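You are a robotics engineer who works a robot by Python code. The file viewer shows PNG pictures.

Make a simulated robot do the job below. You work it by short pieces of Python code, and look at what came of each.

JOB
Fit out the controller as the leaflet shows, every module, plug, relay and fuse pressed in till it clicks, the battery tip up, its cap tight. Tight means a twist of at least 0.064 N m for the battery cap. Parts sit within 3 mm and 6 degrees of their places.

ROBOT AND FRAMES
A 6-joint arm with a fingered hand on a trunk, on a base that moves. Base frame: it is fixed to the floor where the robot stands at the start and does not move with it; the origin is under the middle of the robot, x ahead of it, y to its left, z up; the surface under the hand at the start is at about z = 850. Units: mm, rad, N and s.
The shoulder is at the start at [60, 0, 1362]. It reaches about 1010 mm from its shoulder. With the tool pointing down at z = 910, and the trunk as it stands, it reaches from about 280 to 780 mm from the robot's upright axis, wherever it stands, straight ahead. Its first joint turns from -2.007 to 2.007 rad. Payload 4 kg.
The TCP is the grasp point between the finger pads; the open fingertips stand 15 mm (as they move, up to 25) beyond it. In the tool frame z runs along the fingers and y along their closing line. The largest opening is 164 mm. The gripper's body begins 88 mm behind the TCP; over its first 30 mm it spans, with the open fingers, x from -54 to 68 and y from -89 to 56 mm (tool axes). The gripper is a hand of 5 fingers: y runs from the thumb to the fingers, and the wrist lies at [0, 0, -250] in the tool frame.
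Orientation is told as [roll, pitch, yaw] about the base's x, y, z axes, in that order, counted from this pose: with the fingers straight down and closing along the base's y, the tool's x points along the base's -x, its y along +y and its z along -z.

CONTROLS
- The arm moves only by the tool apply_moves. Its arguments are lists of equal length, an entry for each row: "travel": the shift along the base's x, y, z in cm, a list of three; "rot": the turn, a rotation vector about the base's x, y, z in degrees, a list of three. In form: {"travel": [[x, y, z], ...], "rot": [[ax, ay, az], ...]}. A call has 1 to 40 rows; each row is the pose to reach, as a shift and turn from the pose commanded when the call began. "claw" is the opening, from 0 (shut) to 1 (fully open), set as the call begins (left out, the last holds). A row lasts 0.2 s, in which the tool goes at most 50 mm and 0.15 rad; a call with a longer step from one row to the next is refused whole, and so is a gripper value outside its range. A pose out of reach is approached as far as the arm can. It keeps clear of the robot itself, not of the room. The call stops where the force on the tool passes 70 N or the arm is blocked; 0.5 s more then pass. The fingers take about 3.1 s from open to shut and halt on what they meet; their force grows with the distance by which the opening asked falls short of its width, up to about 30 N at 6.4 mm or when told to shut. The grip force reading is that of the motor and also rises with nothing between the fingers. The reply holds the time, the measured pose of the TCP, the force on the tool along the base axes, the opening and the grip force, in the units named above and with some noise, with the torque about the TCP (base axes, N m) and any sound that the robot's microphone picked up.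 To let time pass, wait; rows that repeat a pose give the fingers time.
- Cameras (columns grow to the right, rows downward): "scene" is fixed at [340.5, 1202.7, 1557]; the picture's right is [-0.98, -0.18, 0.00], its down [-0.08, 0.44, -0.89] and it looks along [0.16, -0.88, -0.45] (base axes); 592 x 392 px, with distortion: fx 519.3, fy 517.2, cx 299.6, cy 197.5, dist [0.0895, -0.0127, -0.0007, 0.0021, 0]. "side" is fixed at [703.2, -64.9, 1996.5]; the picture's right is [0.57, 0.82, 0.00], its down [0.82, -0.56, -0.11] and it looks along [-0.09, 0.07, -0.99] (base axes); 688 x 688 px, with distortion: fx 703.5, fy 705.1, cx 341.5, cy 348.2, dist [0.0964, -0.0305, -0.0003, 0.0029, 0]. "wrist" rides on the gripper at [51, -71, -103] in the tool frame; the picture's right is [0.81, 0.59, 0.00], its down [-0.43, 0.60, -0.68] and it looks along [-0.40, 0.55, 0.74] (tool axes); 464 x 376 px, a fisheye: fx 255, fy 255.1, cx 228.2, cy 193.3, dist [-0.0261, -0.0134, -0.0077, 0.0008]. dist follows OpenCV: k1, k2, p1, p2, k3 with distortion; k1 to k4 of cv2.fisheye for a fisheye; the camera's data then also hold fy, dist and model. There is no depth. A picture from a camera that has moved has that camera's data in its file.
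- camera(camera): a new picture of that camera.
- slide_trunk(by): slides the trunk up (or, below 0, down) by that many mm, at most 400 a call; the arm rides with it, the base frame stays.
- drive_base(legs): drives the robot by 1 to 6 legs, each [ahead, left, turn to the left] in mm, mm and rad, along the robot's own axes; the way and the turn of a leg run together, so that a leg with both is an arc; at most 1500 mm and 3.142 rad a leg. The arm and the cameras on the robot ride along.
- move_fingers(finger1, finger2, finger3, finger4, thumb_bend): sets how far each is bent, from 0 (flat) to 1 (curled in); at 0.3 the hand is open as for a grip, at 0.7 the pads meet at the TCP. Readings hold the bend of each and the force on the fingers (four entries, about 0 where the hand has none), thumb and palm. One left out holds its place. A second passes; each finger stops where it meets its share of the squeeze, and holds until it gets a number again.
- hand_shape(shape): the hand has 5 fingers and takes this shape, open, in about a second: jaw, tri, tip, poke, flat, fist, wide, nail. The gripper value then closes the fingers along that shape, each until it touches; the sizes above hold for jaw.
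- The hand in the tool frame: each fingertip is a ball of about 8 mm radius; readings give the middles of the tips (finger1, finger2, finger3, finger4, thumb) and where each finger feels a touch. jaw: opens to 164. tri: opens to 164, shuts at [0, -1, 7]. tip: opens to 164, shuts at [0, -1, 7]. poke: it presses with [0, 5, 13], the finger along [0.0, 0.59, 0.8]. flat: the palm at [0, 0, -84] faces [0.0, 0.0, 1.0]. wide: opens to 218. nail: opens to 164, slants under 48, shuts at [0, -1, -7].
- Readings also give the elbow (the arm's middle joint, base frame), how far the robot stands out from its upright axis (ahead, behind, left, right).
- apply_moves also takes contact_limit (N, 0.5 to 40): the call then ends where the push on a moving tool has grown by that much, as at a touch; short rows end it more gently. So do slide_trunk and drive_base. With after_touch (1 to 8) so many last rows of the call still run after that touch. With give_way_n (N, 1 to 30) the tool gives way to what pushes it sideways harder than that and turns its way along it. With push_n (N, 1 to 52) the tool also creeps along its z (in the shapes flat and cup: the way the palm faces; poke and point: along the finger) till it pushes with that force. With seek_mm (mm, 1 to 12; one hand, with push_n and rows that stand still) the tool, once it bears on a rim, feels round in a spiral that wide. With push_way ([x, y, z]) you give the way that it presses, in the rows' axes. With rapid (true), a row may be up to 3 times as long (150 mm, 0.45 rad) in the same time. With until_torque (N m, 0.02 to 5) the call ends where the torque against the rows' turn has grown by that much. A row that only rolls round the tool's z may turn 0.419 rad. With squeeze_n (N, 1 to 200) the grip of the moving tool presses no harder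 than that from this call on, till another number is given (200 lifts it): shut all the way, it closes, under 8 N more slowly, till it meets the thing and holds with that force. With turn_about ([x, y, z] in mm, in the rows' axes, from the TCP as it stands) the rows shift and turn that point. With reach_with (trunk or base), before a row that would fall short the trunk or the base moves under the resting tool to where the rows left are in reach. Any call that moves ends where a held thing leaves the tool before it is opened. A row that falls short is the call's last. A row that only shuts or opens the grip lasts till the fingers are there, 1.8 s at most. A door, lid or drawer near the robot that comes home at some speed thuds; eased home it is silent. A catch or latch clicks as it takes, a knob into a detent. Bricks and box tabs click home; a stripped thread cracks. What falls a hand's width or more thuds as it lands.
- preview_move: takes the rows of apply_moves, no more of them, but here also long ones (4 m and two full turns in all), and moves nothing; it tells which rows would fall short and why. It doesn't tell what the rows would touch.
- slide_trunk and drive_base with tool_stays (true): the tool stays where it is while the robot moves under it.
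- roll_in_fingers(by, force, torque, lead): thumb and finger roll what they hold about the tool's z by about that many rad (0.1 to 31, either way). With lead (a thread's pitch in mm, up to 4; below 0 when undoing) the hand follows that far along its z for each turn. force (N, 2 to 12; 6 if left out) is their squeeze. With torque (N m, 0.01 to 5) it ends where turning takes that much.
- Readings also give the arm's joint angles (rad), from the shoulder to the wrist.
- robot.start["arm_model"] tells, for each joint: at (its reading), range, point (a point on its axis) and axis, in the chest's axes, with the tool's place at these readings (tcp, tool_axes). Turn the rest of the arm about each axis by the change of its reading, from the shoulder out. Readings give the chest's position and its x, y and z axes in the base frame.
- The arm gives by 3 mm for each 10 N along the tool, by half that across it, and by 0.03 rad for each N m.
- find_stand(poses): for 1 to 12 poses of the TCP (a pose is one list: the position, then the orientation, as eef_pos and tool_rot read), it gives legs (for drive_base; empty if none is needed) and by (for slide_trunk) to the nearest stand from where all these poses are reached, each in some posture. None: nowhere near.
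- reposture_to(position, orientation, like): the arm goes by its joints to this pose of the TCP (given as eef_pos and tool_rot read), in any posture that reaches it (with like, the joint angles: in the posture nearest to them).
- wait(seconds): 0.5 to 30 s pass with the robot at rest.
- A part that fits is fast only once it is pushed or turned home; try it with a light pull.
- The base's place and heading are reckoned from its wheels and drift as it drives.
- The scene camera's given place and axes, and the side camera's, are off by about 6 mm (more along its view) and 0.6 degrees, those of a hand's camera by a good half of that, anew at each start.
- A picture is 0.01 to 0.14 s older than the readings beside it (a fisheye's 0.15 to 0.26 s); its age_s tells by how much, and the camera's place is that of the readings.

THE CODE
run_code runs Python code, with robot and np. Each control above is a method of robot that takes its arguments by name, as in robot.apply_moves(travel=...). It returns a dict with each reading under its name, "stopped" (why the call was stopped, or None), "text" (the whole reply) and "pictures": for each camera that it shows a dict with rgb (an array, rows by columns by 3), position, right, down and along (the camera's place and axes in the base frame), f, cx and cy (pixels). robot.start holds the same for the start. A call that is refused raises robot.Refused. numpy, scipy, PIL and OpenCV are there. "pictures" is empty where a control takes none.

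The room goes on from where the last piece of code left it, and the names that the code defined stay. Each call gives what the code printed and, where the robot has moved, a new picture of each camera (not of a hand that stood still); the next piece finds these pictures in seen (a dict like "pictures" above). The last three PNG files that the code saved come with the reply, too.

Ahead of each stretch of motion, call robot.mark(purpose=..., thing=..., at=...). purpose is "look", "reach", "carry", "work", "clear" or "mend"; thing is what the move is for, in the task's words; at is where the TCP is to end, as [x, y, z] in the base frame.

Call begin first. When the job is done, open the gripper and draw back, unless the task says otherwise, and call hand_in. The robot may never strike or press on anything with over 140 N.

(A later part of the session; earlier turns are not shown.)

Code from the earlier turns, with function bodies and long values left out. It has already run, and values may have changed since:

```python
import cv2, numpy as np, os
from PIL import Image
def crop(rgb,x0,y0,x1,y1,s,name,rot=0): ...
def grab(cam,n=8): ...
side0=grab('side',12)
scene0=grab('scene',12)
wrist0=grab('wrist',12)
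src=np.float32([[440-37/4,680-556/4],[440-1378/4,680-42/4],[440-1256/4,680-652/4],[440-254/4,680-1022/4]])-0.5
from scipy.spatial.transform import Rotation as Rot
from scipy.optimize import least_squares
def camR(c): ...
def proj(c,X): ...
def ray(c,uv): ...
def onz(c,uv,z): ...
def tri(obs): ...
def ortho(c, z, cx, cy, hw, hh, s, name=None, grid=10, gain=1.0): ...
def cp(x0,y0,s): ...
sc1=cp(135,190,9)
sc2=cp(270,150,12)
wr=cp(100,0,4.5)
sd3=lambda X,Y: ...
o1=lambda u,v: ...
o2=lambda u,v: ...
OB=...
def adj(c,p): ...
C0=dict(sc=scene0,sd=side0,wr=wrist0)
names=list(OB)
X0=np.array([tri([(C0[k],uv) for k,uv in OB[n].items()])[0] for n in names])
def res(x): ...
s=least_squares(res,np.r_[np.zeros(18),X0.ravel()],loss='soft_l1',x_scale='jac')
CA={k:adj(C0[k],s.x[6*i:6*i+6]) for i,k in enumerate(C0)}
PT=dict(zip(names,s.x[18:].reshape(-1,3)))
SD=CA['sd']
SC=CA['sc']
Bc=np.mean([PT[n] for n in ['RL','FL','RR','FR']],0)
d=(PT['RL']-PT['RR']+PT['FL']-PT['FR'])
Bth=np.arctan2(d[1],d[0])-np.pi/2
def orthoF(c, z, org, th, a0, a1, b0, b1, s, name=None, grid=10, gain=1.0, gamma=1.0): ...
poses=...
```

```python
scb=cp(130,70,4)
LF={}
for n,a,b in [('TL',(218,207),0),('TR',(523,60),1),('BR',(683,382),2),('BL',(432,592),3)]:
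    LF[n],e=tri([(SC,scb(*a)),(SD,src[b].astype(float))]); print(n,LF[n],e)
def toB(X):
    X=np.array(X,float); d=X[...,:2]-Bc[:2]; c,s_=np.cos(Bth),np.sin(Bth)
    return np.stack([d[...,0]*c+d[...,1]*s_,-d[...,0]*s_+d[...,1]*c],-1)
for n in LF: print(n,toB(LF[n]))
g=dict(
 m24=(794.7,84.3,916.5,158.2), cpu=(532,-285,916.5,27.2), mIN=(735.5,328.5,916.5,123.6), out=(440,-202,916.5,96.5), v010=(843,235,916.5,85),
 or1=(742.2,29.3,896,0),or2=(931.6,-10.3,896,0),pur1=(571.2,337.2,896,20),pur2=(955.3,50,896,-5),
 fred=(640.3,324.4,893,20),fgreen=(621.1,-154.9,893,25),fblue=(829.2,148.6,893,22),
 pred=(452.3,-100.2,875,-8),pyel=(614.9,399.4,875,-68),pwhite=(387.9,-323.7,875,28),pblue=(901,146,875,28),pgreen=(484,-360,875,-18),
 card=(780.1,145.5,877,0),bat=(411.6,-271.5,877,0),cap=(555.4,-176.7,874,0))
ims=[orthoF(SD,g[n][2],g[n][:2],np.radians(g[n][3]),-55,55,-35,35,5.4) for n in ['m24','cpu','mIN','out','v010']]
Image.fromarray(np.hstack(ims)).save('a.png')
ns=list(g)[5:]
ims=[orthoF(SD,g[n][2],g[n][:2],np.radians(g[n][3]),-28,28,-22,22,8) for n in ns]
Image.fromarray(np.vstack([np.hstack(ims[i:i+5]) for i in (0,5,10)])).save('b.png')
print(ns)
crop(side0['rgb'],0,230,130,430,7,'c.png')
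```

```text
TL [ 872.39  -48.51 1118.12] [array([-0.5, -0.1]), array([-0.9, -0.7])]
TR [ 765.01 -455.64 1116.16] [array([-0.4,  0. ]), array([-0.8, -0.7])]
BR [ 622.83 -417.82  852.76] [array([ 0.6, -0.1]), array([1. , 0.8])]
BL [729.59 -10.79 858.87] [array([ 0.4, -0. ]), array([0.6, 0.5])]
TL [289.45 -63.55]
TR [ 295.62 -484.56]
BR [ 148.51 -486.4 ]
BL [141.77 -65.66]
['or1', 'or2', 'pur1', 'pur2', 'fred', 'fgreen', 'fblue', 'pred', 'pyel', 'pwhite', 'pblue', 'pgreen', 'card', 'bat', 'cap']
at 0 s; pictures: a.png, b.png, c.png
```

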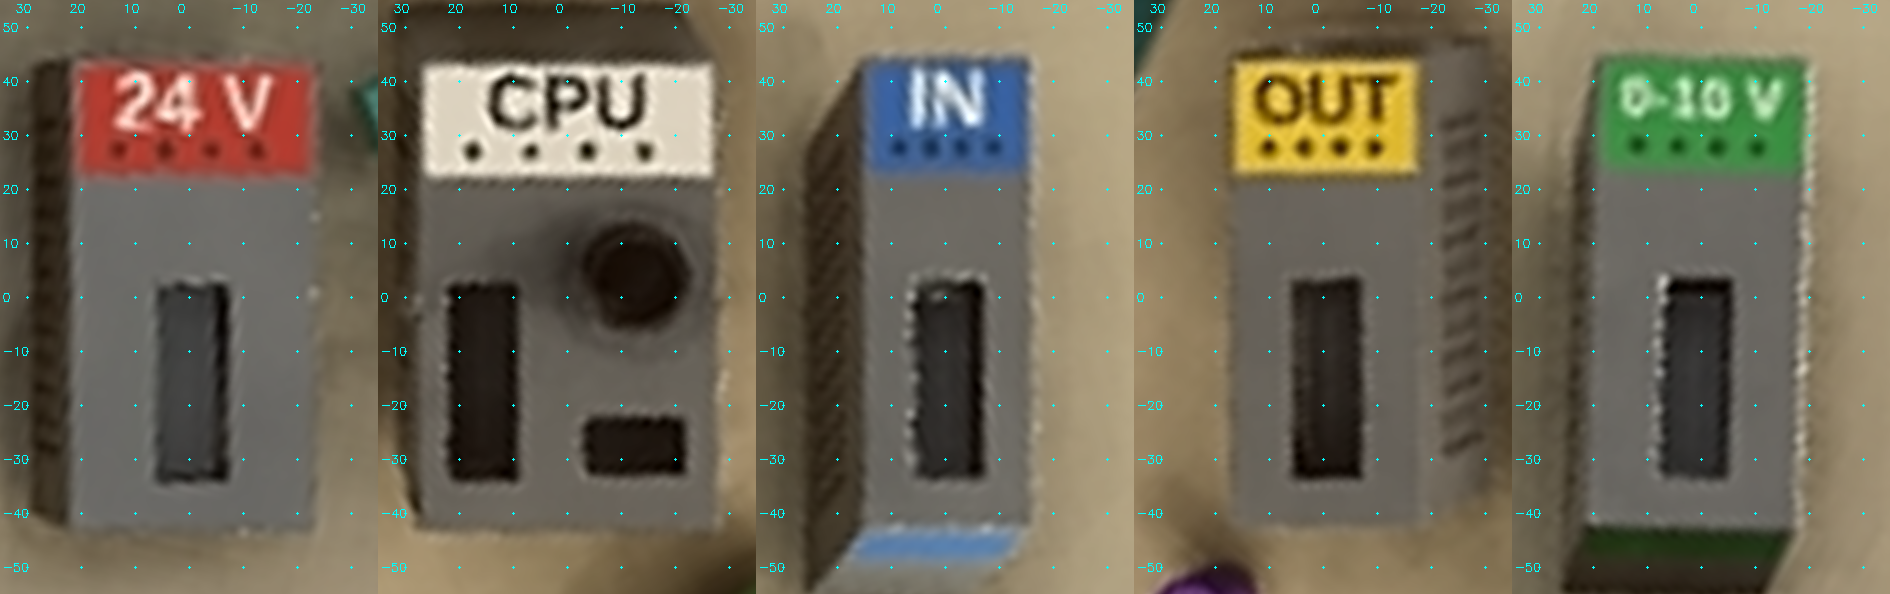

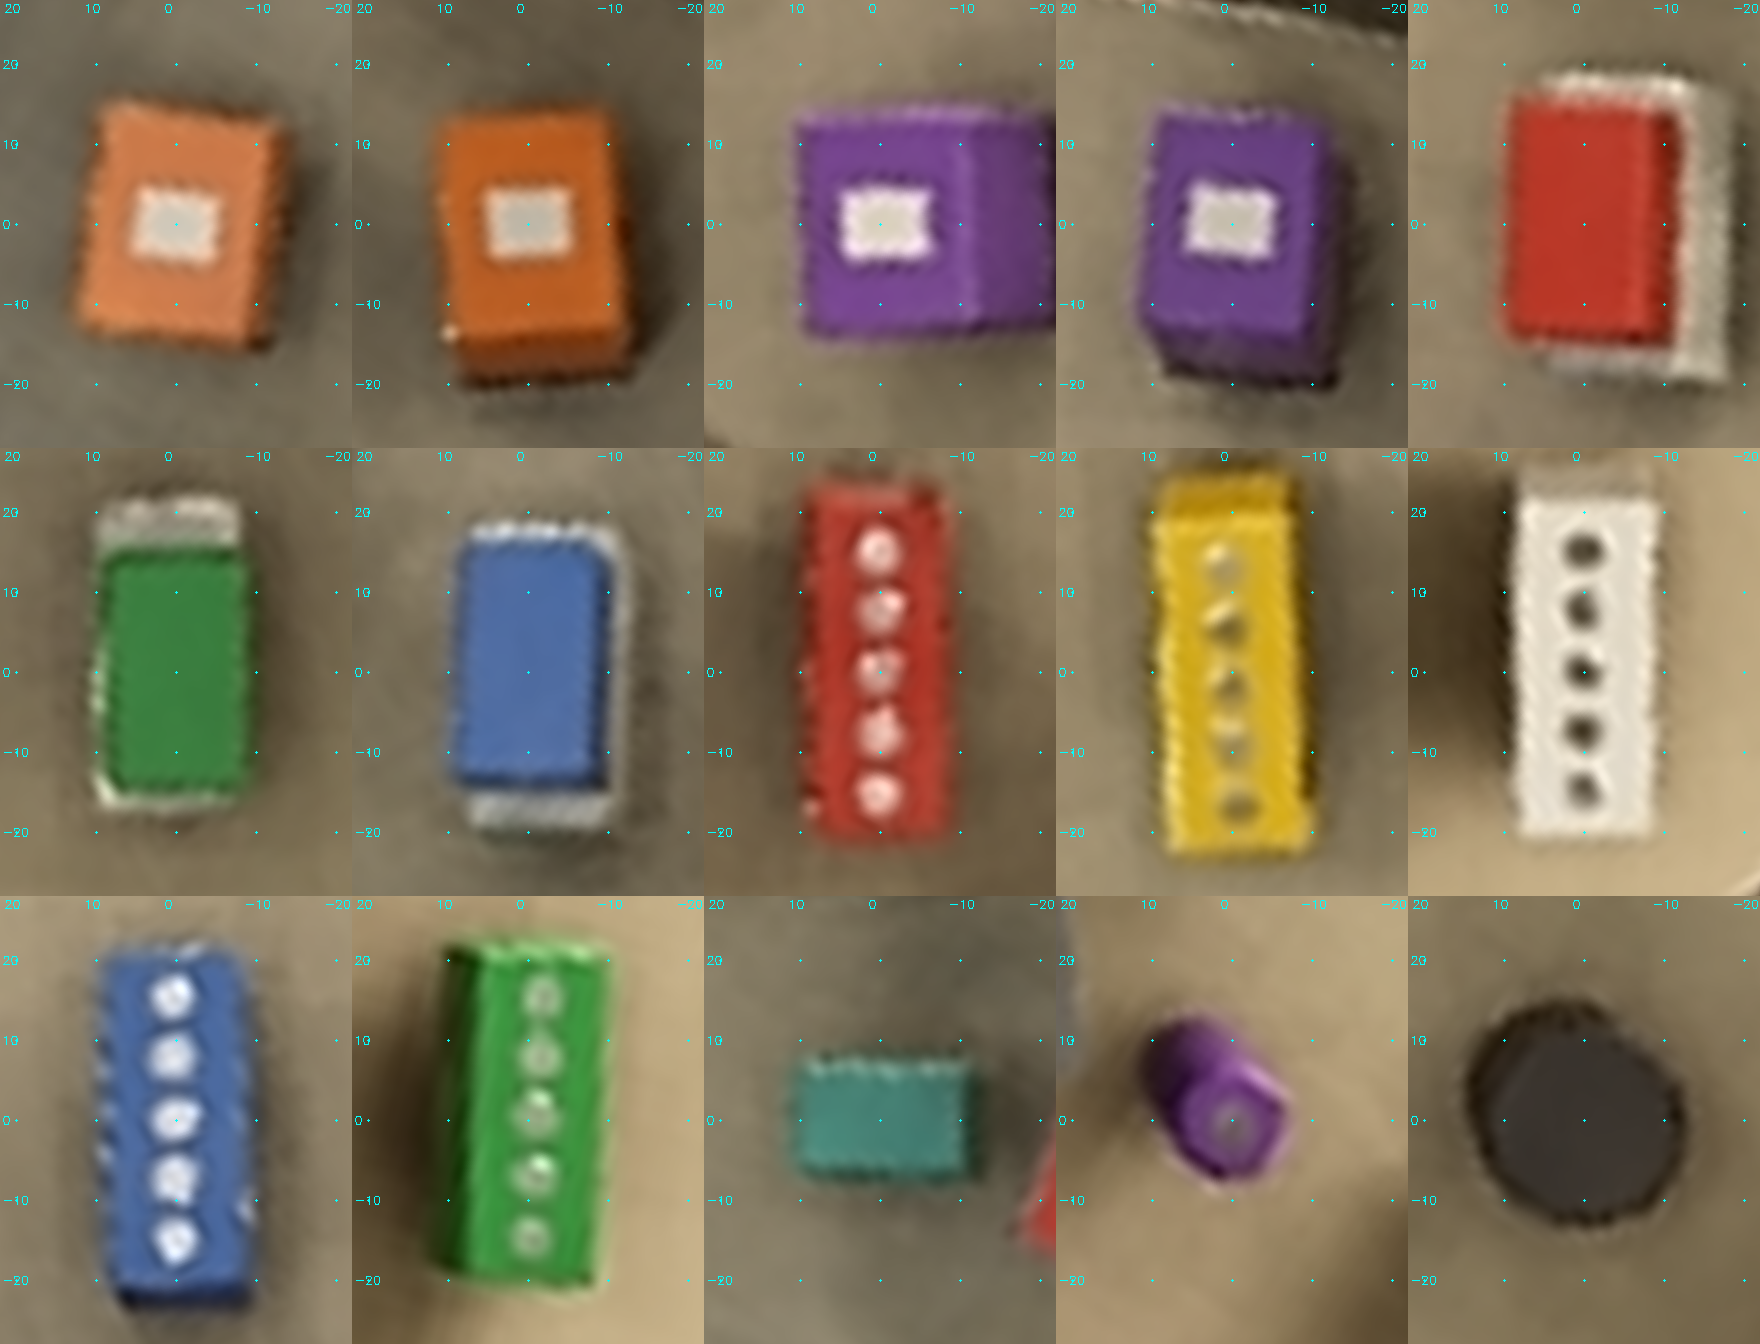

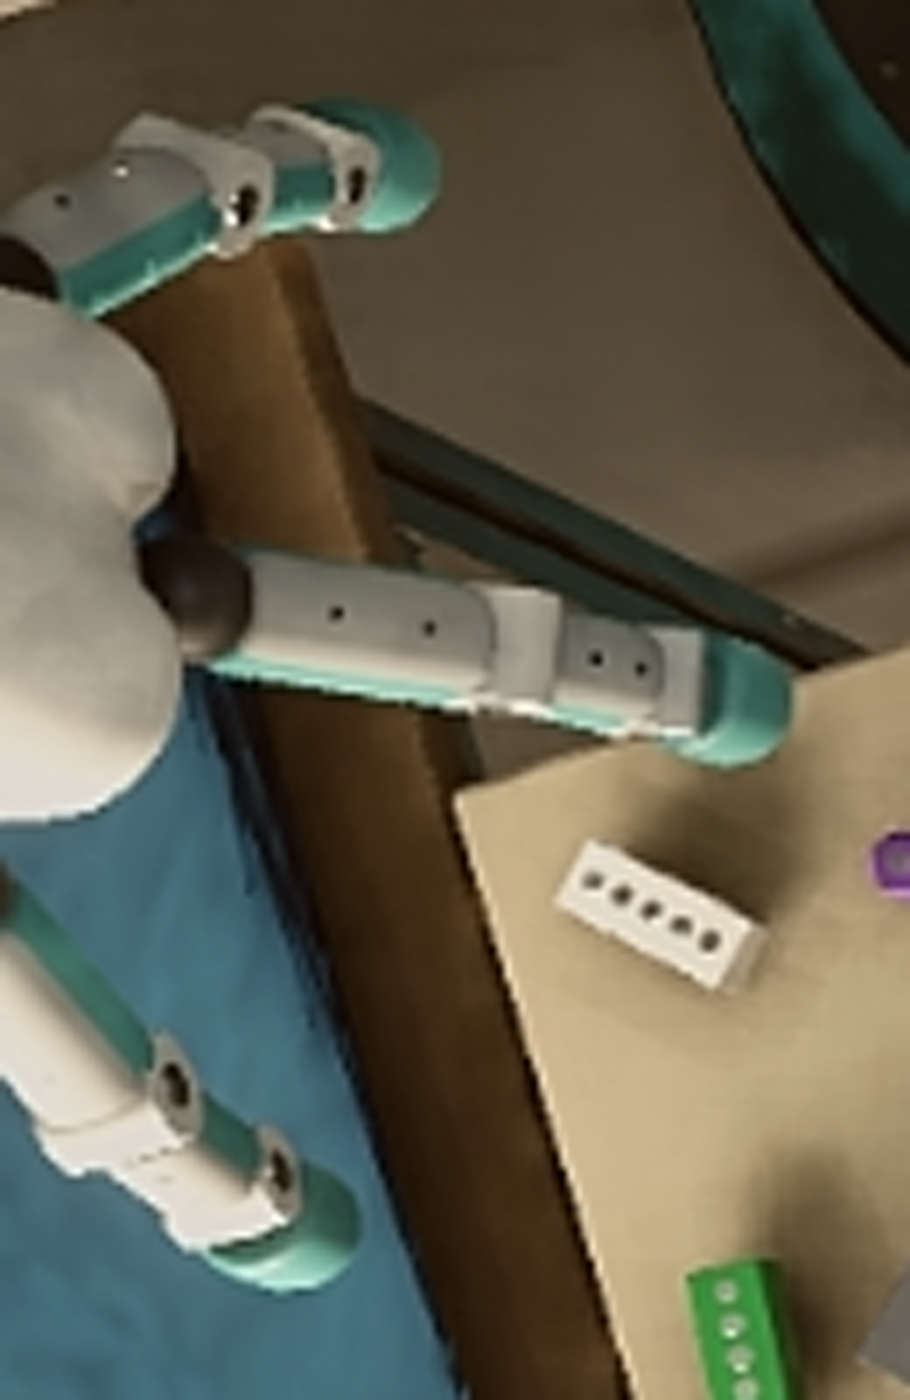

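```python
LAST={'r':robot.start}
RD=np.diag([-1.,1,-1])
def toolR(rpy): return Rot.from_euler('xyz',rpy).as_matrix()@RD
def show(r,full=False):
    LAST['r']=r
    if full: print(r['text']); return r
    keys=['t','eef_pos','tool_rot','contact_force','ft_torque','grip_width','grasp_force','shape','bend','finger forces','fingertips','joint angles','elbow','trunk travel left (down, up)','robot x, y, heading','stands out','chest position','chest axes']
    print('t',r['t'],'pos',r['eef_pos'],'rot',np.degrees(r['tool_rot']),'F',r['contact_force'],'T',r['ft_torque'],'w',r['grip_width'],'gf',r['grasp_force'],'ff',r['finger forces'],'stopped',r['stopped'])
    for l in r['text'].split('\n'):
        if not any(l.startswith(k+':') for k in keys): print('   >',l)
    return r
robot.mark(purpose='reach',thing='24 V module',at=[795,84,925])
r=show(robot.hand_shape(shape='tri'),True)
r=show(robot.drive_base(legs=[[200,100,0]]),True)
W1=grab('wrist',10)
print(W1['position'],W1['right'])
```

```text
t: 0.9
eef_pos: [395.6, -298.0, 1188.4]
tool_rot: [0.0, 0.002, -0.002]
contact_force: [0.0, 0.0, 0.3]
ft_torque: [0.02, 0.02, 0.02]
grip_width: 164.1
grasp_force: 0.1
shape: tri
bend: [0.0, 0.3, 0.3, 0.0, 0.23]
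finger forces: [0.0, 0.0, 0.1, 0.1, 0.0, 0.0]
fingertips: [[111.2, -36.2, -9.8], [53.1, 72.5, 7.2], [-52.5, 72.6, 7.8], [-111.3, -35.4, -9.4], [0.0, -89.3, 6.9]]
joint angles: [0.724, 0.267, 0.0, 2.072, 0.0, 0.805, -2.293]
elbow: [156.2, -85.8, 1688.8]
trunk travel left (down, up): [-890.0, 100.0]
robot x, y, heading: [-2.8, -0.9, 0.001]
stands out: [522.0, 308.0, 308.0, 396.0]
chest position: [1.2, -0.8, 1360.7]
chest axes: [[1.0, 0.0, -0.0008], [0.0, 1.0, 0.0002], [0.0008, -0.0002, 1.0]]
t: 3.2
eef_pos: [599.8, -197.3, 1188.3]
tool_rot: [0.0, 0.002, -0.002]
contact_force: [0.5, 0.9, -0.1]
ft_torque: [0.0, -0.01, 0.0]
grip_width: 163.9
grasp_force: 0.1
shape: tri
bend: [0.0, 0.3, 0.3, 0.0, 0.3]
finger forces: [0.0, 0.0, 0.1, 0.0, 0.1, 0.0]
fingertips: [[113.1, -37.5, -11.9], [53.1, 72.5, 7.2], [-52.5, 72.6, 7.8], [-112.6, -36.6, -11.2], [0.0, -89.3, 6.9]]
joint angles: [0.723, 0.269, 0.0, 2.072, -0.002, 0.803, -2.293]
elbow: [361.4, 11.5, 1692.5]
trunk travel left (down, up): [-890.0, 100.0]
robot x, y, heading: [200.3, 101.6, -0.001]
stands out: [524.0, 340.0, 308.0, 396.0]
chest position: [202.9, 99.1, 1360.1]
chest axes: [[1.0, 0.0001, -0.0011], [-0.0001, 1.0, 0.0], [0.0011, 0.0, 1.0]]
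[ 547.7 -268.3 1291.3] [-0.81  0.59  0.  ]
at 3 s; pictures: scene, wrist, side
```

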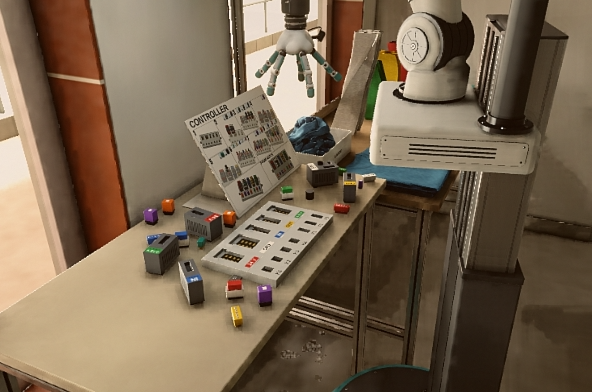

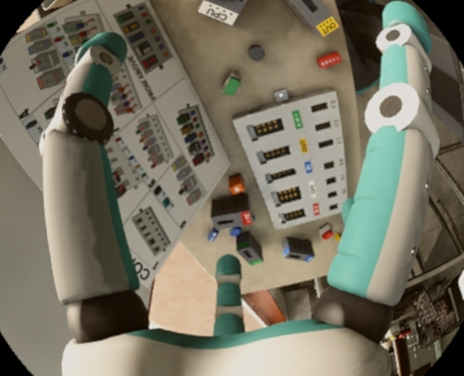

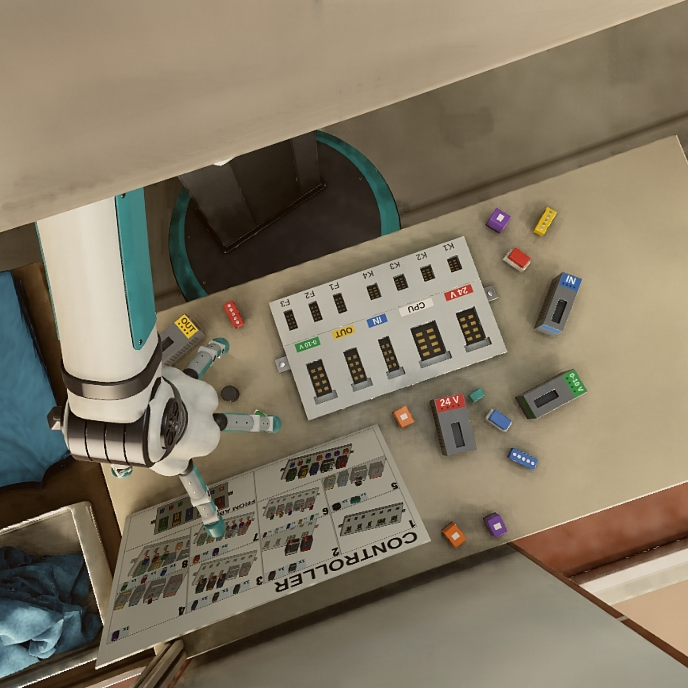

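```python
ps=[]
for i in range(10):
    p=robot.camera(camera='wrist')['pictures']['wrist']; ps.append(np.r_[p['position'],p['right']*1000,p['along']*1000])
print(np.array(ps))
scene1=grab('scene',8); side1=grab('side',8)
crop(scene1['rgb'],245,0,355,110,10,'a.png')
crop(side1['rgb'],40,320,300,550,5,'b.png')
crop(W1['rgb'],0,0,464,376,3,'c.png')
```

```text
[[ 547.7 -268.3 1291.3 -809.2  587.6    2.1  396.1  548.2 -736.6]
 [ 547.7 -268.3 1291.3 -809.2  587.6    2.1  396.1  548.2 -736.6]
 [ 547.7 -268.3 1291.3 -809.2  587.6    2.1  396.1  548.2 -736.6]
 [ 547.7 -268.3 1291.3 -809.2  587.6    2.1  396.1  548.2 -736.6]
 [ 547.7 -268.3 1291.3 -809.2  587.6    2.1  396.1  548.2 -736.6]
 [ 547.7 -268.3 1291.3 -809.2  587.6    2.1  396.1  548.2 -736.6]
 [ 547.7 -268.3 1291.3 -809.2  587.6    2.1  396.1  548.2 -736.6]
 [ 547.7 -268.3 1291.3 -809.2  587.6    2.1  396.1  548.2 -736.6]
 [ 547.7 -268.3 1291.3 -809.2  587.6    2.1  396.1  548.2 -736.6]
 [ 547.7 -268.3 1291.3 -809.2  587.6    2.1  396.1  548.2 -736.6]]
at 3 s; pictures: a.png, b.png, c.png
```

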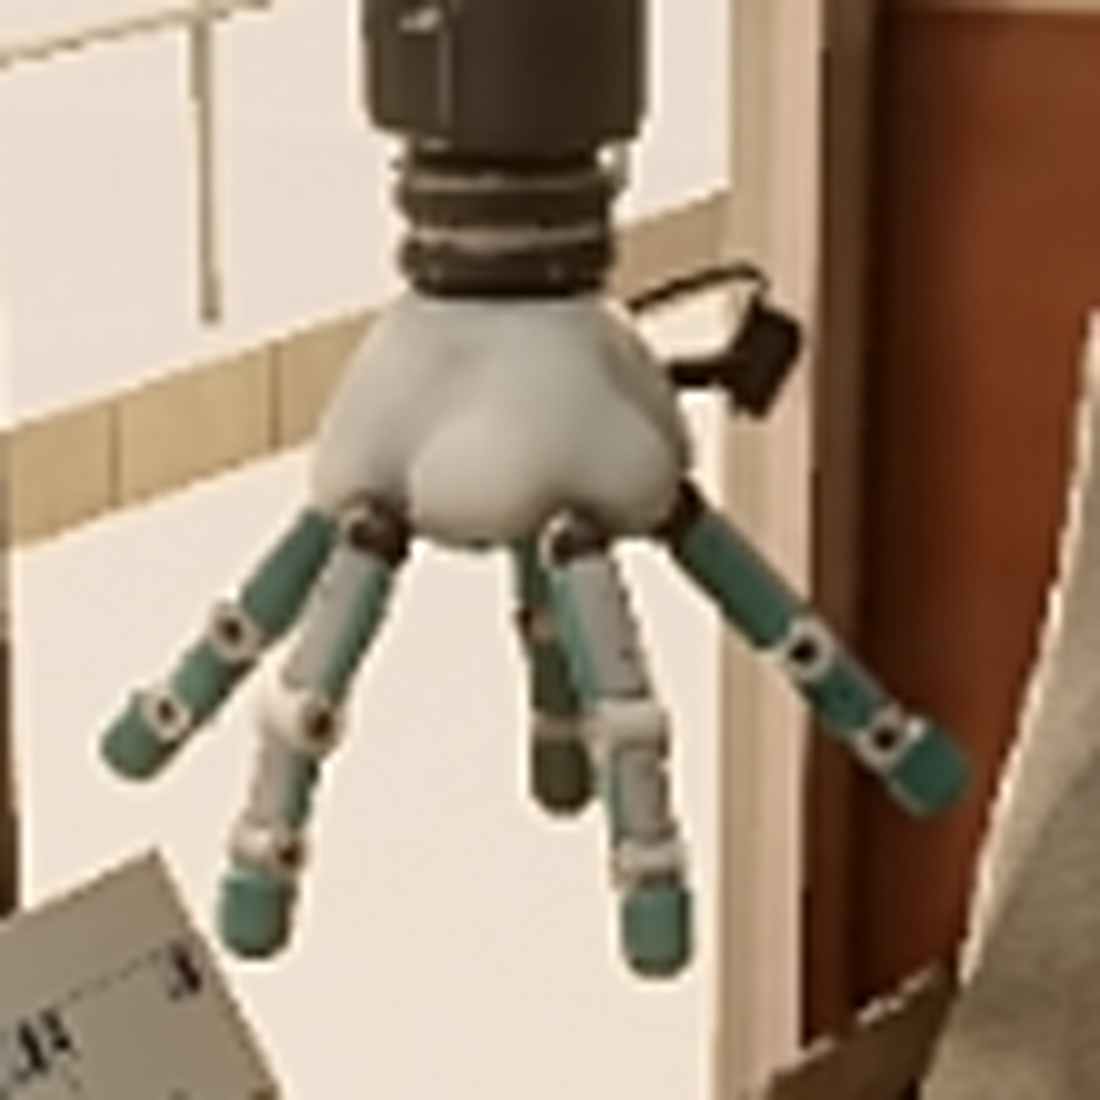

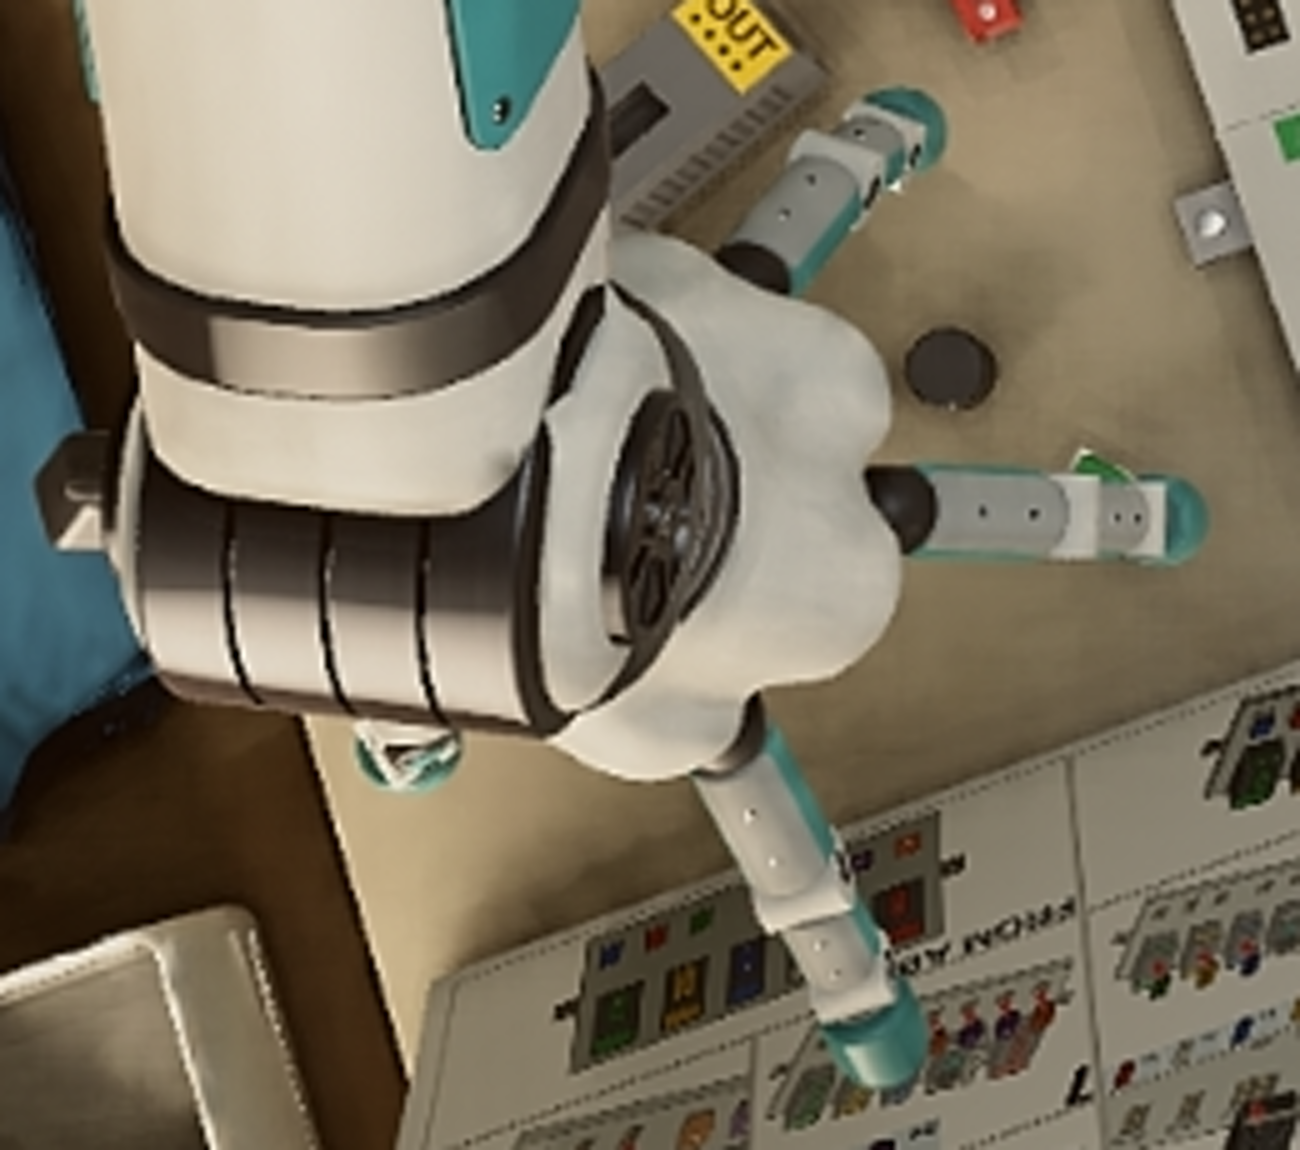

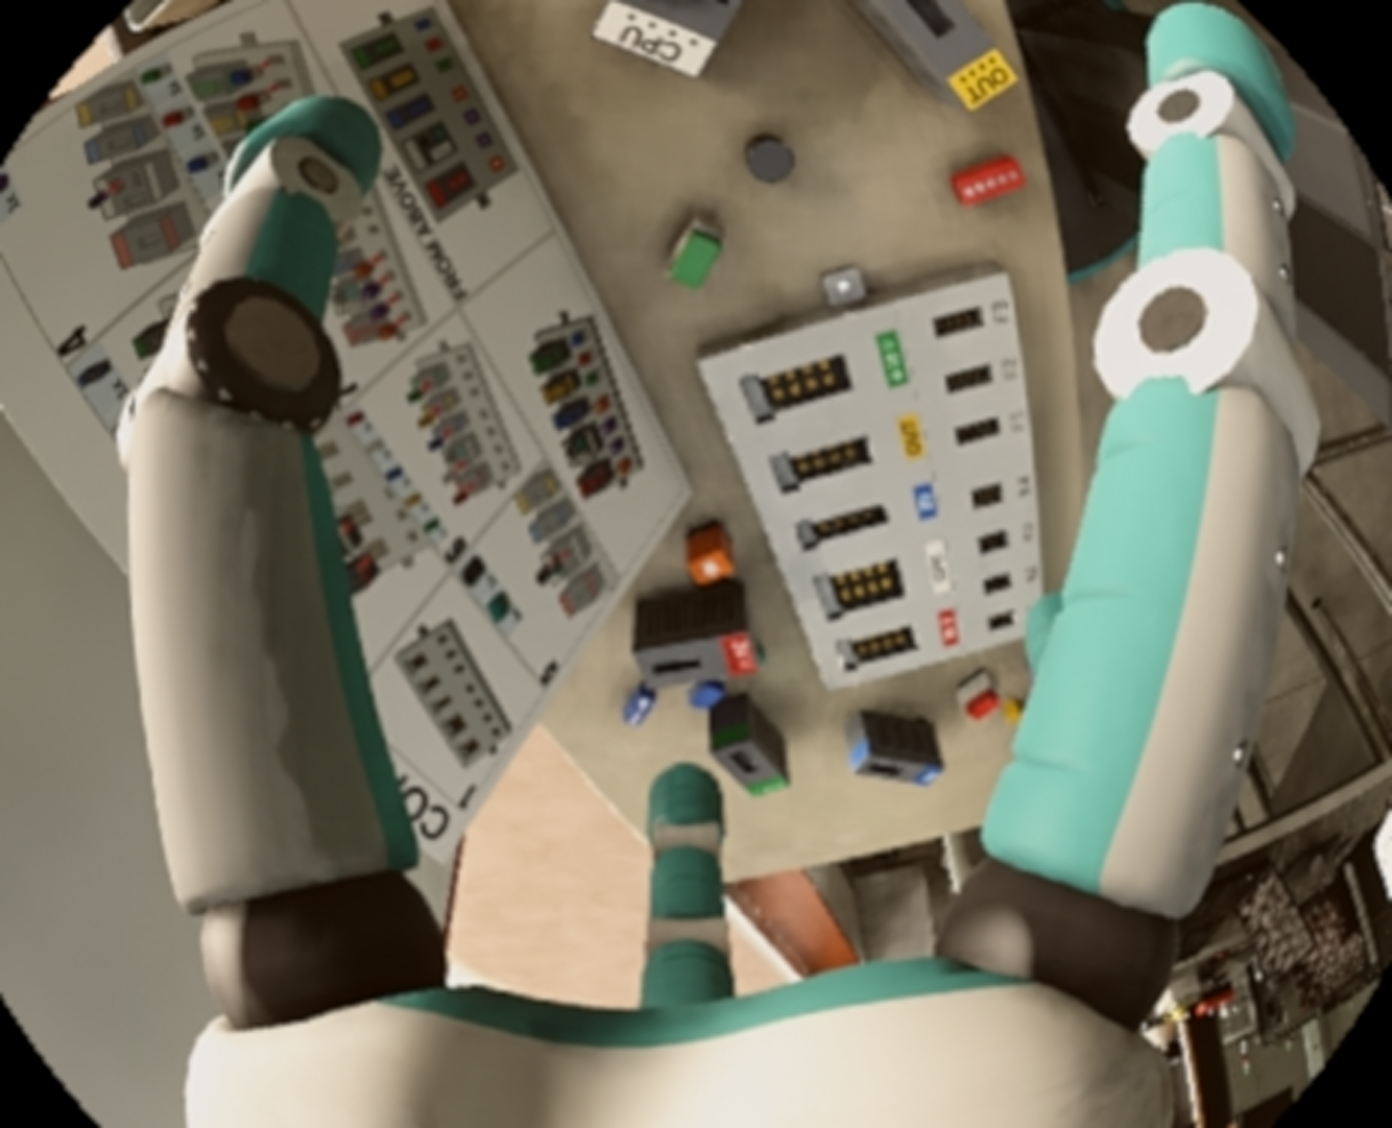

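```python
# nominal mount from the pictures
def camT(c,pos,rpy):
    R=toolR(rpy); return R.T@(c['position']-np.array(pos)), camR(c)@R
print(camT(wrist0,robot.start['eef_pos'],robot.start['tool_rot']))
print(camT(W1,r['eef_pos'],r['tool_rot']))
az=np.radians(-54); e=np.array([np.cos(az),np.sin(az),0])
mp,mR=camT(wrist0,robot.start['eef_pos'],robot.start['tool_rot'])
ct=dict(W1); ct['position']=np.array([51,-71,-103.]); ct['right'],ct['down'],ct['along']=mR
w3=cp(0,0,3)
def onplane(c,uv,n,d):
    D=ray(c,uv)[0]; t=(d-n@c['position'])/(n@D); return c['position']+t*D
for uv in [(265,345),(317,175)]: print(onplane(ct,w3(*uv),np.array([1.,0,0]),9))
a=np.radians(-18); er=np.array([np.cos(a),np.sin(a),0]); n=np.array([np.sin(a),-np.cos(a),0])
for uv in [(1172,318),(1180,105)]:
    X=onplane(ct,w3(*uv),n,9); print(X@er,X[2])
print(proj(ct,r['fingertips'])*3+1)
```

```text
(array([  49.66,  -70.8 , -103.6 ]), array([[ 0.81,  0.59, -0.  ],
       [-0.43,  0.6 , -0.68],
       [-0.4 ,  0.55,  0.74]]))
(array([  52.16,  -71.1 , -102.9 ]), array([[ 0.81,  0.59, -0.  ],
       [-0.43,  0.6 , -0.68],
       [-0.4 ,  0.55,  0.74]]))
[  9.   -73.59 -48.96]
[  9.   -84.97 -19.62]
79.43272391457664 -51.85959396645799
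102.23937777580416 -28.098362380133636
[[1212.3    62.95]
 [1060.46  624.16]
 [ 686.43  785.27]
 [ 207.44  704.53]
 [ 335.21  156.26]]
at 3 s; pictures: none, as the robot has not moved
```

```python
from scipy.ndimage import map_coordinates, gaussian_filter
from scipy.interpolate import PchipInterpolator
def Rz(t): return np.array([[np.cos(t),-np.sin(t),0],[np.sin(t),np.cos(t),0],[0,0,1.]])
def rect(a,b,la,lb,z,m=1.0):
    a0,a1,b0,b1=a-la/2,a+la/2,b-lb/2,b+lb/2
    return [((a0+m,b0,z),(a1-m,b0,z)),((a1,b0+m,z),(a1,b1-m,z)),((a1-m,b1,z),(a0+m,b1,z)),((a0,b1-m,z),(a0,b0+m,z))]
def samp(segs,step=2.0):
    P=[];T=[];I=[]
    for i,(p,q) in enumerate(segs):
        p=np.array(p,float);q=np.array(q,float);L=np.linalg.norm(q-p);n=max(1,int(round(L/step)))
        for k in range(n): P.append(p+(q-p)*(k+.5)/n);T.append((q-p)/L);I.append(i)
    return np.array(P),np.array(T),np.array(I)
def prep(c):
    if 'g' not in c:
        f=c.get('f32',c['rgb']).astype(np.float32); c['g']=[cv2.GaussianBlur(f[...,k],(0,0),0.5) for k in range(3)]
    return c['g']
def findedge(c,X,T,rng):
    g=prep(c); uv=proj(c,X); t=proj(c,X+T*0.3)-uv; t/=np.linalg.norm(t,axis=1)[:,None]+1e-9; n=np.c_[-t[:,1],t[:,0]]
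    s=np.arange(-rng-1,rng+1.01,0.25)
    pr=0
    for o in (-0.7,0,0.7):
        q=uv[:,None,:]+s[None,:,None]*n[:,None,:]+o*t[:,None,:]
        pr=pr+np.stack([map_coordinates(gk,[q[...,1],q[...,0]],order=1,mode='nearest') for gk in g],-1)/3
    G=np.linalg.norm(pr[:,4:]-pr[:,:-4],axis=-1); s=s[2:-2]
    Gw=G*np.exp(-0.5*(s/(rng*1.0))**2)[None]
    ismax=np.zeros(G.shape,bool); ismax[:,1:-1]=(G[:,1:-1]>=G[:,:-2])&(G[:,1:-1]>=G[:,2:])
    k=np.argmax(Gw*ismax,1); ii=np.arange(len(k)); mag=G[ii,k]*ismax[ii,k]
    w=np.clip(G-0.7*G[ii,k][:,None],0,None)*(np.abs(s[None]-s[k][:,None])<=1.01); off=(w*s).sum(1)/(w.sum(1)+1e-9)
    h,wd=g[0].shape; ok=(uv[:,0]>3)&(uv[:,0]<wd-4)&(uv[:,1]>3)&(uv[:,1]<h-4)&(mag>8)
    if c['model']=='fisheye': ok&=np.hypot(uv[:,0]-c['cx'],uv[:,1]-c['cy'])<245
    return uv+off[:,None]*n,n,mag,ok
FA=np.radians([-18,54,126,198,-90])
def fingerpts(tip,ang):
    er=np.array([np.cos(ang),np.sin(ang),0]); r=float(np.array(tip)@er); K=np.array([42,-90.6]); E=np.array([r,tip[2]])
    d=E-K; L=np.linalg.norm(d); u=d/L; nn=np.array([u[1],-u[0]]); bul=np.sqrt(max(110.5**2-L*L,0))*0.45
    P=[K,K+u*L*0.49+nn*bul,K+u*L*0.8+nn*bul*0.62,E]
    return np.array([er*p[0]+[0,0,p[1]] for p in P])
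def ztip(r): return float(np.interp(r,[8,16,25,35,45,65,89.5,118.5],[7,10.5,13.5,15.5,16.5,15,7,-11.6]))
def tipsfor(w):
    r=w/2+8; return [[rr*np.cos(a),rr*np.sin(a),ztip(rr)] for rr,a in zip([118.5,r,r,118.5,r],FA)]
def handspheres(tips,rad=9.5):
    S=[];N=[]
    for i,(t,a) in enumerate(zip(tips,FA)):
        P=fingerpts(t,a)
        for p,q in zip(P[:-1],P[1:]):
            for k in np.linspace(0,1,7)[1:]: S.append(np.r_[p+(q-p)*k,rad]);N.append('f%d'%(i+1))
    S+=[[0,0,-115,60],[55,-77,-112,28],[0,0,-170,45],[0,0,-250,70]];N+=['palm','cam','wr','wr']
    return np.array(S),N
def occluded(c,X,boxes=()):
    o=c['position']; D=X-o; L=np.linalg.norm(D,axis=1); D=D/L[:,None]; m=np.zeros(len(X),bool)
    if 'tips' in c:
        S,N=handspheres(c['tips'],11.5); S=S[:-4]; C=S[:,:3]@c['TR'].T+c['Tp']-o
        t=D@C.T; d2=(C*C).sum(1)[None]-t*t; m|=((d2<S[:,3]**2)&(t>0)&(t<L[:,None]+5)).any(1)
        if c['model']=='fisheye': m|=proj(c,X)[:,1]>315
    for (cen,R,h) in boxes:
        oo=(o-cen)@R; dd=D@R+1e-12; t1=(-h-oo)/dd; t2=(h-oo)/dd
        tn=np.minimum(t1,t2).max(1); tf=np.maximum(t1,t2).min(1); m|=(tn<tf)&(tn<L-0.8)&(tf>0)
    return m
def fit(fun,x0,sig,rngs=(4,2.5,1.5,1.5),verbose=False):
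    # fun(x) -> list of (cam, X, T, boxes); sig: prior sigmas
    x0=np.array(x0,float); x=x0.copy(); sig=np.array(sig,float)
    for rng in rngs:
        M=[]
        for c,X,T,bx in fun(x):
            q,n,mag,ok=findedge(c,X,T,rng); ok&=~occluded(c,X,bx); M.append((q,n,np.clip(mag/35,0,1)*ok))
        def f(y):
            y=x0+y*sig
            return np.concatenate([(((proj(c,X)-q)*n).sum(1)*w/0.3)[w>0] for (c,X,T,bx),(q,n,w) in zip(fun(y),M)]+[(y-x0)/sig])
        nd=sum((m[2]>0).sum() for m in M)
        def rho(z):
            k=max(1.0,rng/1.5)**2; out=np.vstack([k*np.log1p(z/k),1/(1+z/k),-1/k/(1+z/k)**2]); out[0,nd:]=z[nd:]; out[1,nd:]=1; out[2,nd:]=0; return out
        s=least_squares(f,(x-x0)/sig,loss=rho,diff_step=None,max_nfev=25); x=x0+s.x*sig
    fit.M=M; fit.n=nd; fit.mad=np.median(np.abs(s.fun[:nd]))*0.3 if nd else -1
    try: fit.sd=np.sqrt(np.diag(np.linalg.inv(s.jac.T@s.jac)))*sig
    except Exception: fit.sd=None
    return x
def overlay(c,Xs,name=None,box=None,s=4,gamma=1.0,marg=15):
    uv=proj(c,np.vstack(Xs)); h,w=c['rgb'].shape[:2]
    if box is None: box=(int(max(0,uv[:,0].min()-marg)),int(max(0,uv[:,1].min()-marg)),int(min(w,uv[:,0].max()+marg)),int(min(h,uv[:,1].max()+marg)))
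    x0,y0,x1,y1=box
    if s is None: s=min(1200/(x1-x0),1000/(y1-y0))
    im=cv2.resize(c['rgb'][y0:y1,x0:x1],None,fx=s,fy=s,interpolation=cv2.INTER_CUBIC); im=(255*(im/255.)**gamma).astype(np.uint8)
    for X,col in zip(Xs,[(255,0,255),(0,255,255),(255,255,0),(0,255,0),(255,0,0)]*5):
        for p in proj(c,X): cv2.circle(im,(int(((p[0]-x0+.5)*s-.5)*4),int(((p[1]-y0+.5)*s-.5)*4)),5,col,-1,cv2.LINE_AA,2)
    if name: Image.fromarray(im).save(name)
    return im
def boardsegs(q):
    mb,mw,kb,fb=q['mb'],q['mw'],q['kb'],q['fb']; S=rect(0,0,q['BL'],q['BW'],0,3)
    for b,w in zip(mb,mw):
        S+=rect(q['la'],b,q['ll'],w+q['lw'],0)
        h=(w-q['hd'])/2; t=(w-q['st'])/2; a0,a1,a2=q['a0'],q['a1'],q['a2']
        S+=[((a0,b-t+1,0),(a0,b+t-1,0)),((a0+1,b-t,0),(a1-2,b-t,0)),((a0+1,b+t,0),(a1-2,b+t,0)),((a2,b-h+1,0),(a2,b+h-1,0)),((a1+1,b-h,0),(a2-1,b-h,0)),((a1+1,b+h,0),(a2-1,b+h,0))]
    for b in kb: S+=rect(q['ka'],b,q['kl'],q['kw'],0)
    for b in fb: S+=rect(q['ka'],b,q['fl'],q['fw'],0)
    return S
Q=dict(mb=np.array([128,55.5,-11,-68,-129.]),mw=np.array([45,55,31,35,39.]),kb=np.array([138,92,46,0.]),fb=np.array([-58,-100,-142.]),BL=200,BW=335,la=-15.3,ll=14,lw=1,hd=2.5,st=12.5,a0=14.5,a1=68,a2=80.3,ka=-61.5,kl=23,kw=18.5,fl=32,fw=14)
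BP,BT,BI=samp(boardsegs(Q),3)
def place(P,T,x): R=Rz(x[3]); return P@R.T+x[:3],T@R.T
def tag(c,r):
    c['tips']=np.array(r['fingertips']); c['rd']=r
    c['TR']=camR(c).T@MR0; c['Tp']=c['position']-c['TR']@MP0; return c
MR0=np.array([[0.809,0.5878,0],[-0.4326,0.5955,-0.6769],[-0.3979,0.5476,0.7361]]); u_,s_,v_=np.linalg.svd(MR0); MR0=u_@v_; MP0=np.array([51.1,-70.6,-103.2])
tag(W1,r)
xb=np.r_[Bc,Bth]
x=fit(lambda x:[(SD,*place(BP,BT,x),[])],xb,[5,5,0.01,.02]); print(x,np.degrees(x[3]),fit.n,fit.mad,fit.sd); xbS=x
x=fit(lambda x:[(W1,*place(BP,BT,x),[])],xb,[10,10,5,.03],rngs=(6,4,2.5,1.5,1.5)); print(x,np.degrees(x[3]),fit.n,fit.mad,fit.sd)
overlay(W1,[place(BP,BT,x)[0]],'a.png',s=None)
x=fit(lambda x:[(wrist0,*place(BP,BT,x),[])],xb,[10,10,5,.03],rngs=(4,2.5,1.5,1.5)); print(x,np.degrees(x[3]),fit.n,fit.mad,fit.sd)
print(mR, camR(W1)@toolR(r['tool_rot']), Rot.from_matrix(W1['TR']@RD).as_euler('xyz')*1000, W1['Tp'])
```

```text
[610.72  90.71 874.11  -0.27] -15.651581356915878 1018 0.13184224780992598 [0.03 0.03 0.01 0.  ]
[610.05  89.72 870.39  -0.27] -15.25704093221411 984 0.19487628201394402 [0.06 0.13 0.17 0.  ]
[606.27  89.19 872.49  -0.26] -15.175346881810087 998 0.18633750482800118 [0.13 0.22 0.22 0.  ]
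[[ 0.81  0.59 -0.  ]
 [-0.43  0.6  -0.68]
 [-0.4   0.55  0.74]] [[ 0.81  0.59 -0.  ]
 [-0.43  0.6  -0.68]
 [-0.4   0.55  0.74]] [0.62 2.21 0.27] [ 598.55 -197.62 1188.03]
at 3 s; pictures: a.png
```

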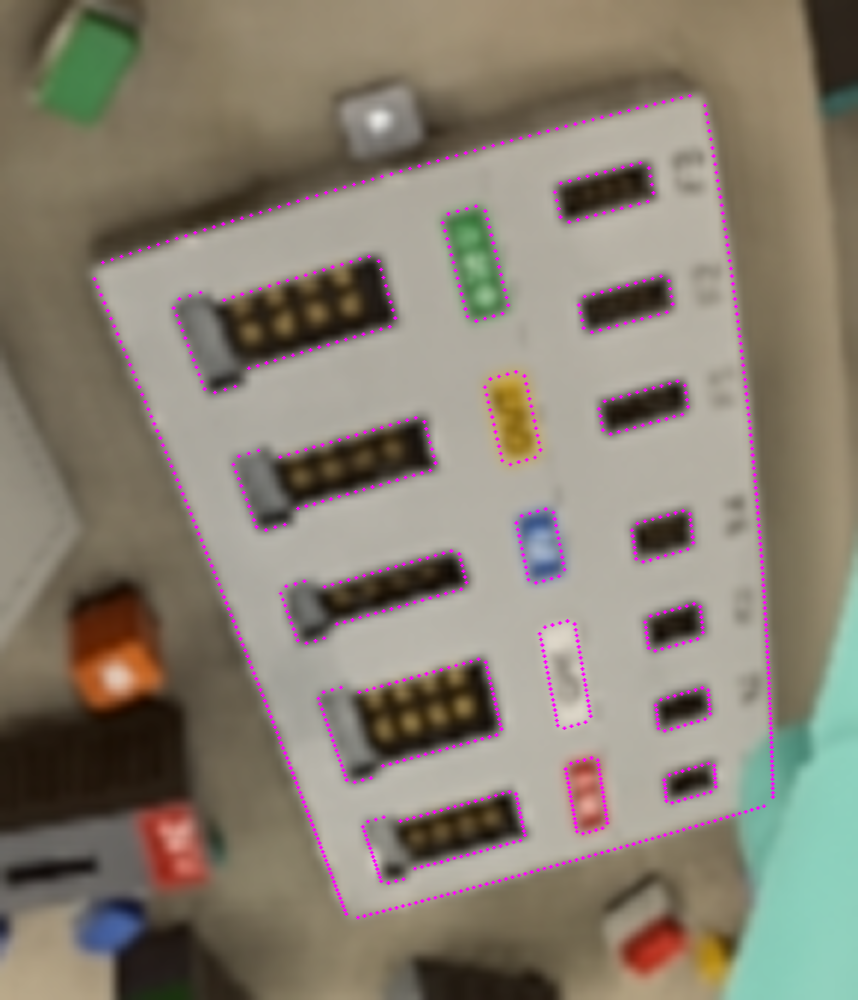

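```python
from scipy.ndimage import gaussian_filter1d
DIM=dict(m24=(86,45,64),cpu=(86,55,64),mIN=(86,31,64),out=(86,35,64),v010=(86,39,64),card=(13,21,25),bat=(14,14,25),cap=(25,25,22))
for n in ['or1','or2','pur1','pur2']: DIM[n]=(28,22,44)
for n in ['fred','fgreen','fblue']: DIM[n]=(36,19,42)
for n in ['pred','pyel','pwhite','pblue','pgreen']: DIM[n]=(42,16,23)
OBJ={n:np.array([*g[n][:3],np.radians(g[n][3])]) for n in g}   # top centre, heading
for n,dth in dict(or1=-7,or2=3,pur2=-5,pur1=1,pyel=3,pgreen=-2.5,fblue=-2,fgreen=-1).items(): OBJ[n][3]+=np.radians(dth)
XB=np.array([610.7,90.7,874.1,np.radians(-15.6)])
def box(n):
    x=OBJ[n]; h=np.array(DIM[n])/2; return (np.array([x[0],x[1],x[2]-h[2]]),Rz(x[3]),h)
def obstacles(skip=()):
    O={n:box(n) for n in OBJ if n not in skip}
    O['board']=(XB[:3]-[0,0,11],Rz(XB[3]),np.array([100,167.5,11]))
    O['table']=(np.array([600,0,XB[2]-22.5-50]),np.eye(3),np.array([900,900,50]))
    c=np.mean(list(LF.values()),0); e1=LF['TL']-LF['TR']+LF['BL']-LF['BR']; e2=LF['TL']-LF['BL']+LF['TR']-LF['BR']
    h=np.array([np.linalg.norm(e1)/4+2,np.linalg.norm(e2)/4+2,5]); e1/=np.linalg.norm(e1); e2-=e1*(e1@e2); e2/=np.linalg.norm(e2)
    O['leaflet']=(c,np.c_[e1,e2,np.cross(e1,e2)],h)
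    return {k:v for k,v in O.items() if k not in skip}
def clearance(poses,tips,skip=(),held=None,top=5):
    S,N=handspheres(tips)
    if held is not None:
        lo,hi=held; G=np.array([[x,y,z,0] for x in np.linspace(lo[0],hi[0],5) for y in np.linspace(lo[1],hi[1],3) for z in (lo[2],hi[2])]); S=np.vstack([S,G]); N=N+['held']*len(G)
    best={}
    for i,p in enumerate(poses):
        C=S[:,:3]@(Rz(np.radians(p[3]))@RD).T+p[:3]
        for n,(cen,R,h) in obstacles(skip).items():
            q=np.abs((C-cen)@R)-h; d=np.linalg.norm(np.clip(q,0,None),axis=1)+np.minimum(q.max(1),0)-S[:,3]; k=np.argmin(d)
            if n not in best or d[k]<best[n][0]: best[n]=(round(float(d[k]),1),N[k],i)
    return sorted(best.items(),key=lambda kv:kv[1][0])[:top]
CUR={'p':np.r_[W1['Tp'],0.0]}
def path(wps,v=36,w=7.6,blend=1.0,start=None):
    P=np.array([CUR['p'] if start is None else start]+[list(p) for p in wps],float)
    seg=np.maximum(np.linalg.norm(np.diff(P[:,:3],axis=0),axis=1)/v,np.abs(np.diff(P[:,3]))/w)+1e-6; S=np.r_[0,np.cumsum(seg)]
    n=600; s=np.linspace(0,S[-1],n); D=np.stack([np.interp(s,S,P[:,k]) for k in range(4)],1)
    if len(P)>2 and blend>0:
        E=np.vstack([2*D[0]-D[:0:-1],D,2*D[-1]-D[-2::-1]]); D=gaussian_filter1d(E,min(blend*0.5/S[-1]*n,n/5),axis=0)[n-1:2*n-1]
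    N=int(np.ceil(S[-1]+1.5)); vel=np.minimum(np.minimum((np.arange(N)+0.8)/2.3,(N-np.arange(N)-0.3)/2.3),1); u=np.cumsum(vel)/vel.sum()
    return np.stack([np.interp(u*S[-1],s,D[:,k]) for k in range(4)],1)
PICS=[]
def yawof(R,near):
    y=np.degrees(Rot.from_matrix(R@RD).as_euler('xyz')[2]); return y+360*round((near-y)/360)
def after(r,yawnear,n=6):
    show(r); c=tag(grab('wrist',n),r); PICS.append(c); CUR['c']=c
    CUR['m']=np.r_[c['Tp'],yawof(c['TR'],yawnear)]
    print('   cam-derived',CUR['m'],'tilt',np.degrees(Rot.from_matrix(c['TR']@RD@Rz(-np.radians(CUR['m'][3]))).as_rotvec()[:2]),'pic',len(PICS)-1); return c
def run(rows,hold=0,**kw):
    rows=np.array(rows,float); rows=np.vstack([rows]+[rows[-1:]]*hold); d=rows-CUR['p']
    r=robot.apply_moves(travel=(d[:,:3]/10).tolist(),rot=[[0,0,float(a)] for a in d[:,3]],**kw)
    c=after(r,rows[-1,3])
    if r['stopped'] or any(k in kw for k in('push_n','give_way_n')): CUR['p']=CUR['m'].copy()
    else: CUR['p']=rows[-1].copy()
    return r
def prev(rows):
    d=np.array(rows)-CUR['p']; print(robot.preview_move(travel=(d[:,:3]/10).tolist(),rot=[[0,0,float(a)] for a in d[:,3]])['text'])
PICS.append(W1)
rows=path([[620,-60,1110,-8],[670,30,1040,-15]])
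print(len(rows),clearance(rows,tipsfor(164)))
prev(rows)
robot.mark(purpose='reach',thing='24 V module',at=[795,84,925])
r=run(rows,claw=0.5)
print(r['fingertips'],r['bend'])
c=CUR['c']
x=fit(lambda x:[(c,*place(BP,BT,x),[])],XB,[10,10,5,.03],rngs=(6,4,2.5,1.5,1.5)); print(x,np.degrees(x[3]),fit.n,fit.mad,fit.sd)
overlay(c,[place(BP,BT,x)[0]],'a.png',box=(0,0,464,376),s=3)
```

```text
10 [('leaflet', (42.1, 'f4', 9)), ('m24', (107.6, 'f3', 9)), ('or1', (135.2, 'f3', 9)), ('board', (149.7, 'f2', 9)), ('fgreen', (153.5, 'f5', 9))]
every row is in reach
fingertips at the last pose, as now bent (base frame): [[551.0, 24.0, 1052.0], [637.0, 114.0, 1034.0], [740.0, 87.0, 1034.0], [769.0, -35.0, 1051.0], [646.0, -57.0, 1034.0]]
t 6.6 pos [668.7, 28.6, 1041.0] rot [  0.     0.11 -14.95] F [-1.0, -0.2, 0.0] T [-0.02, -0.01, 0.0] w 81.6 gf 0.2 ff [0.0, 0.0, 0.1, 0.0, 0.1, 0.1] stopped None
   > joints allow a turn about the tool's z of: [4.363, -1.396]
   cam-derived [ 668.55   29.21 1042.03  -14.97] tilt [0.17 0.03] pic 1
[[112.2, -35.7, -10.1], [29.1, 39.2, 6.1], [-28.4, 40.5, 7.7], [-112.8, -35.6, -10.2], [0.1, -48.9, 7.0]] [0.0, 0.5, 0.5, 0.0, 0.5]
[609.47  89.67 872.85  -0.27] -15.265809807893163 615 0.15296607822971417 [0.04 0.05 0.1  0.  ]
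at 7 s; pictures: scene, wrist, side, a.png
```

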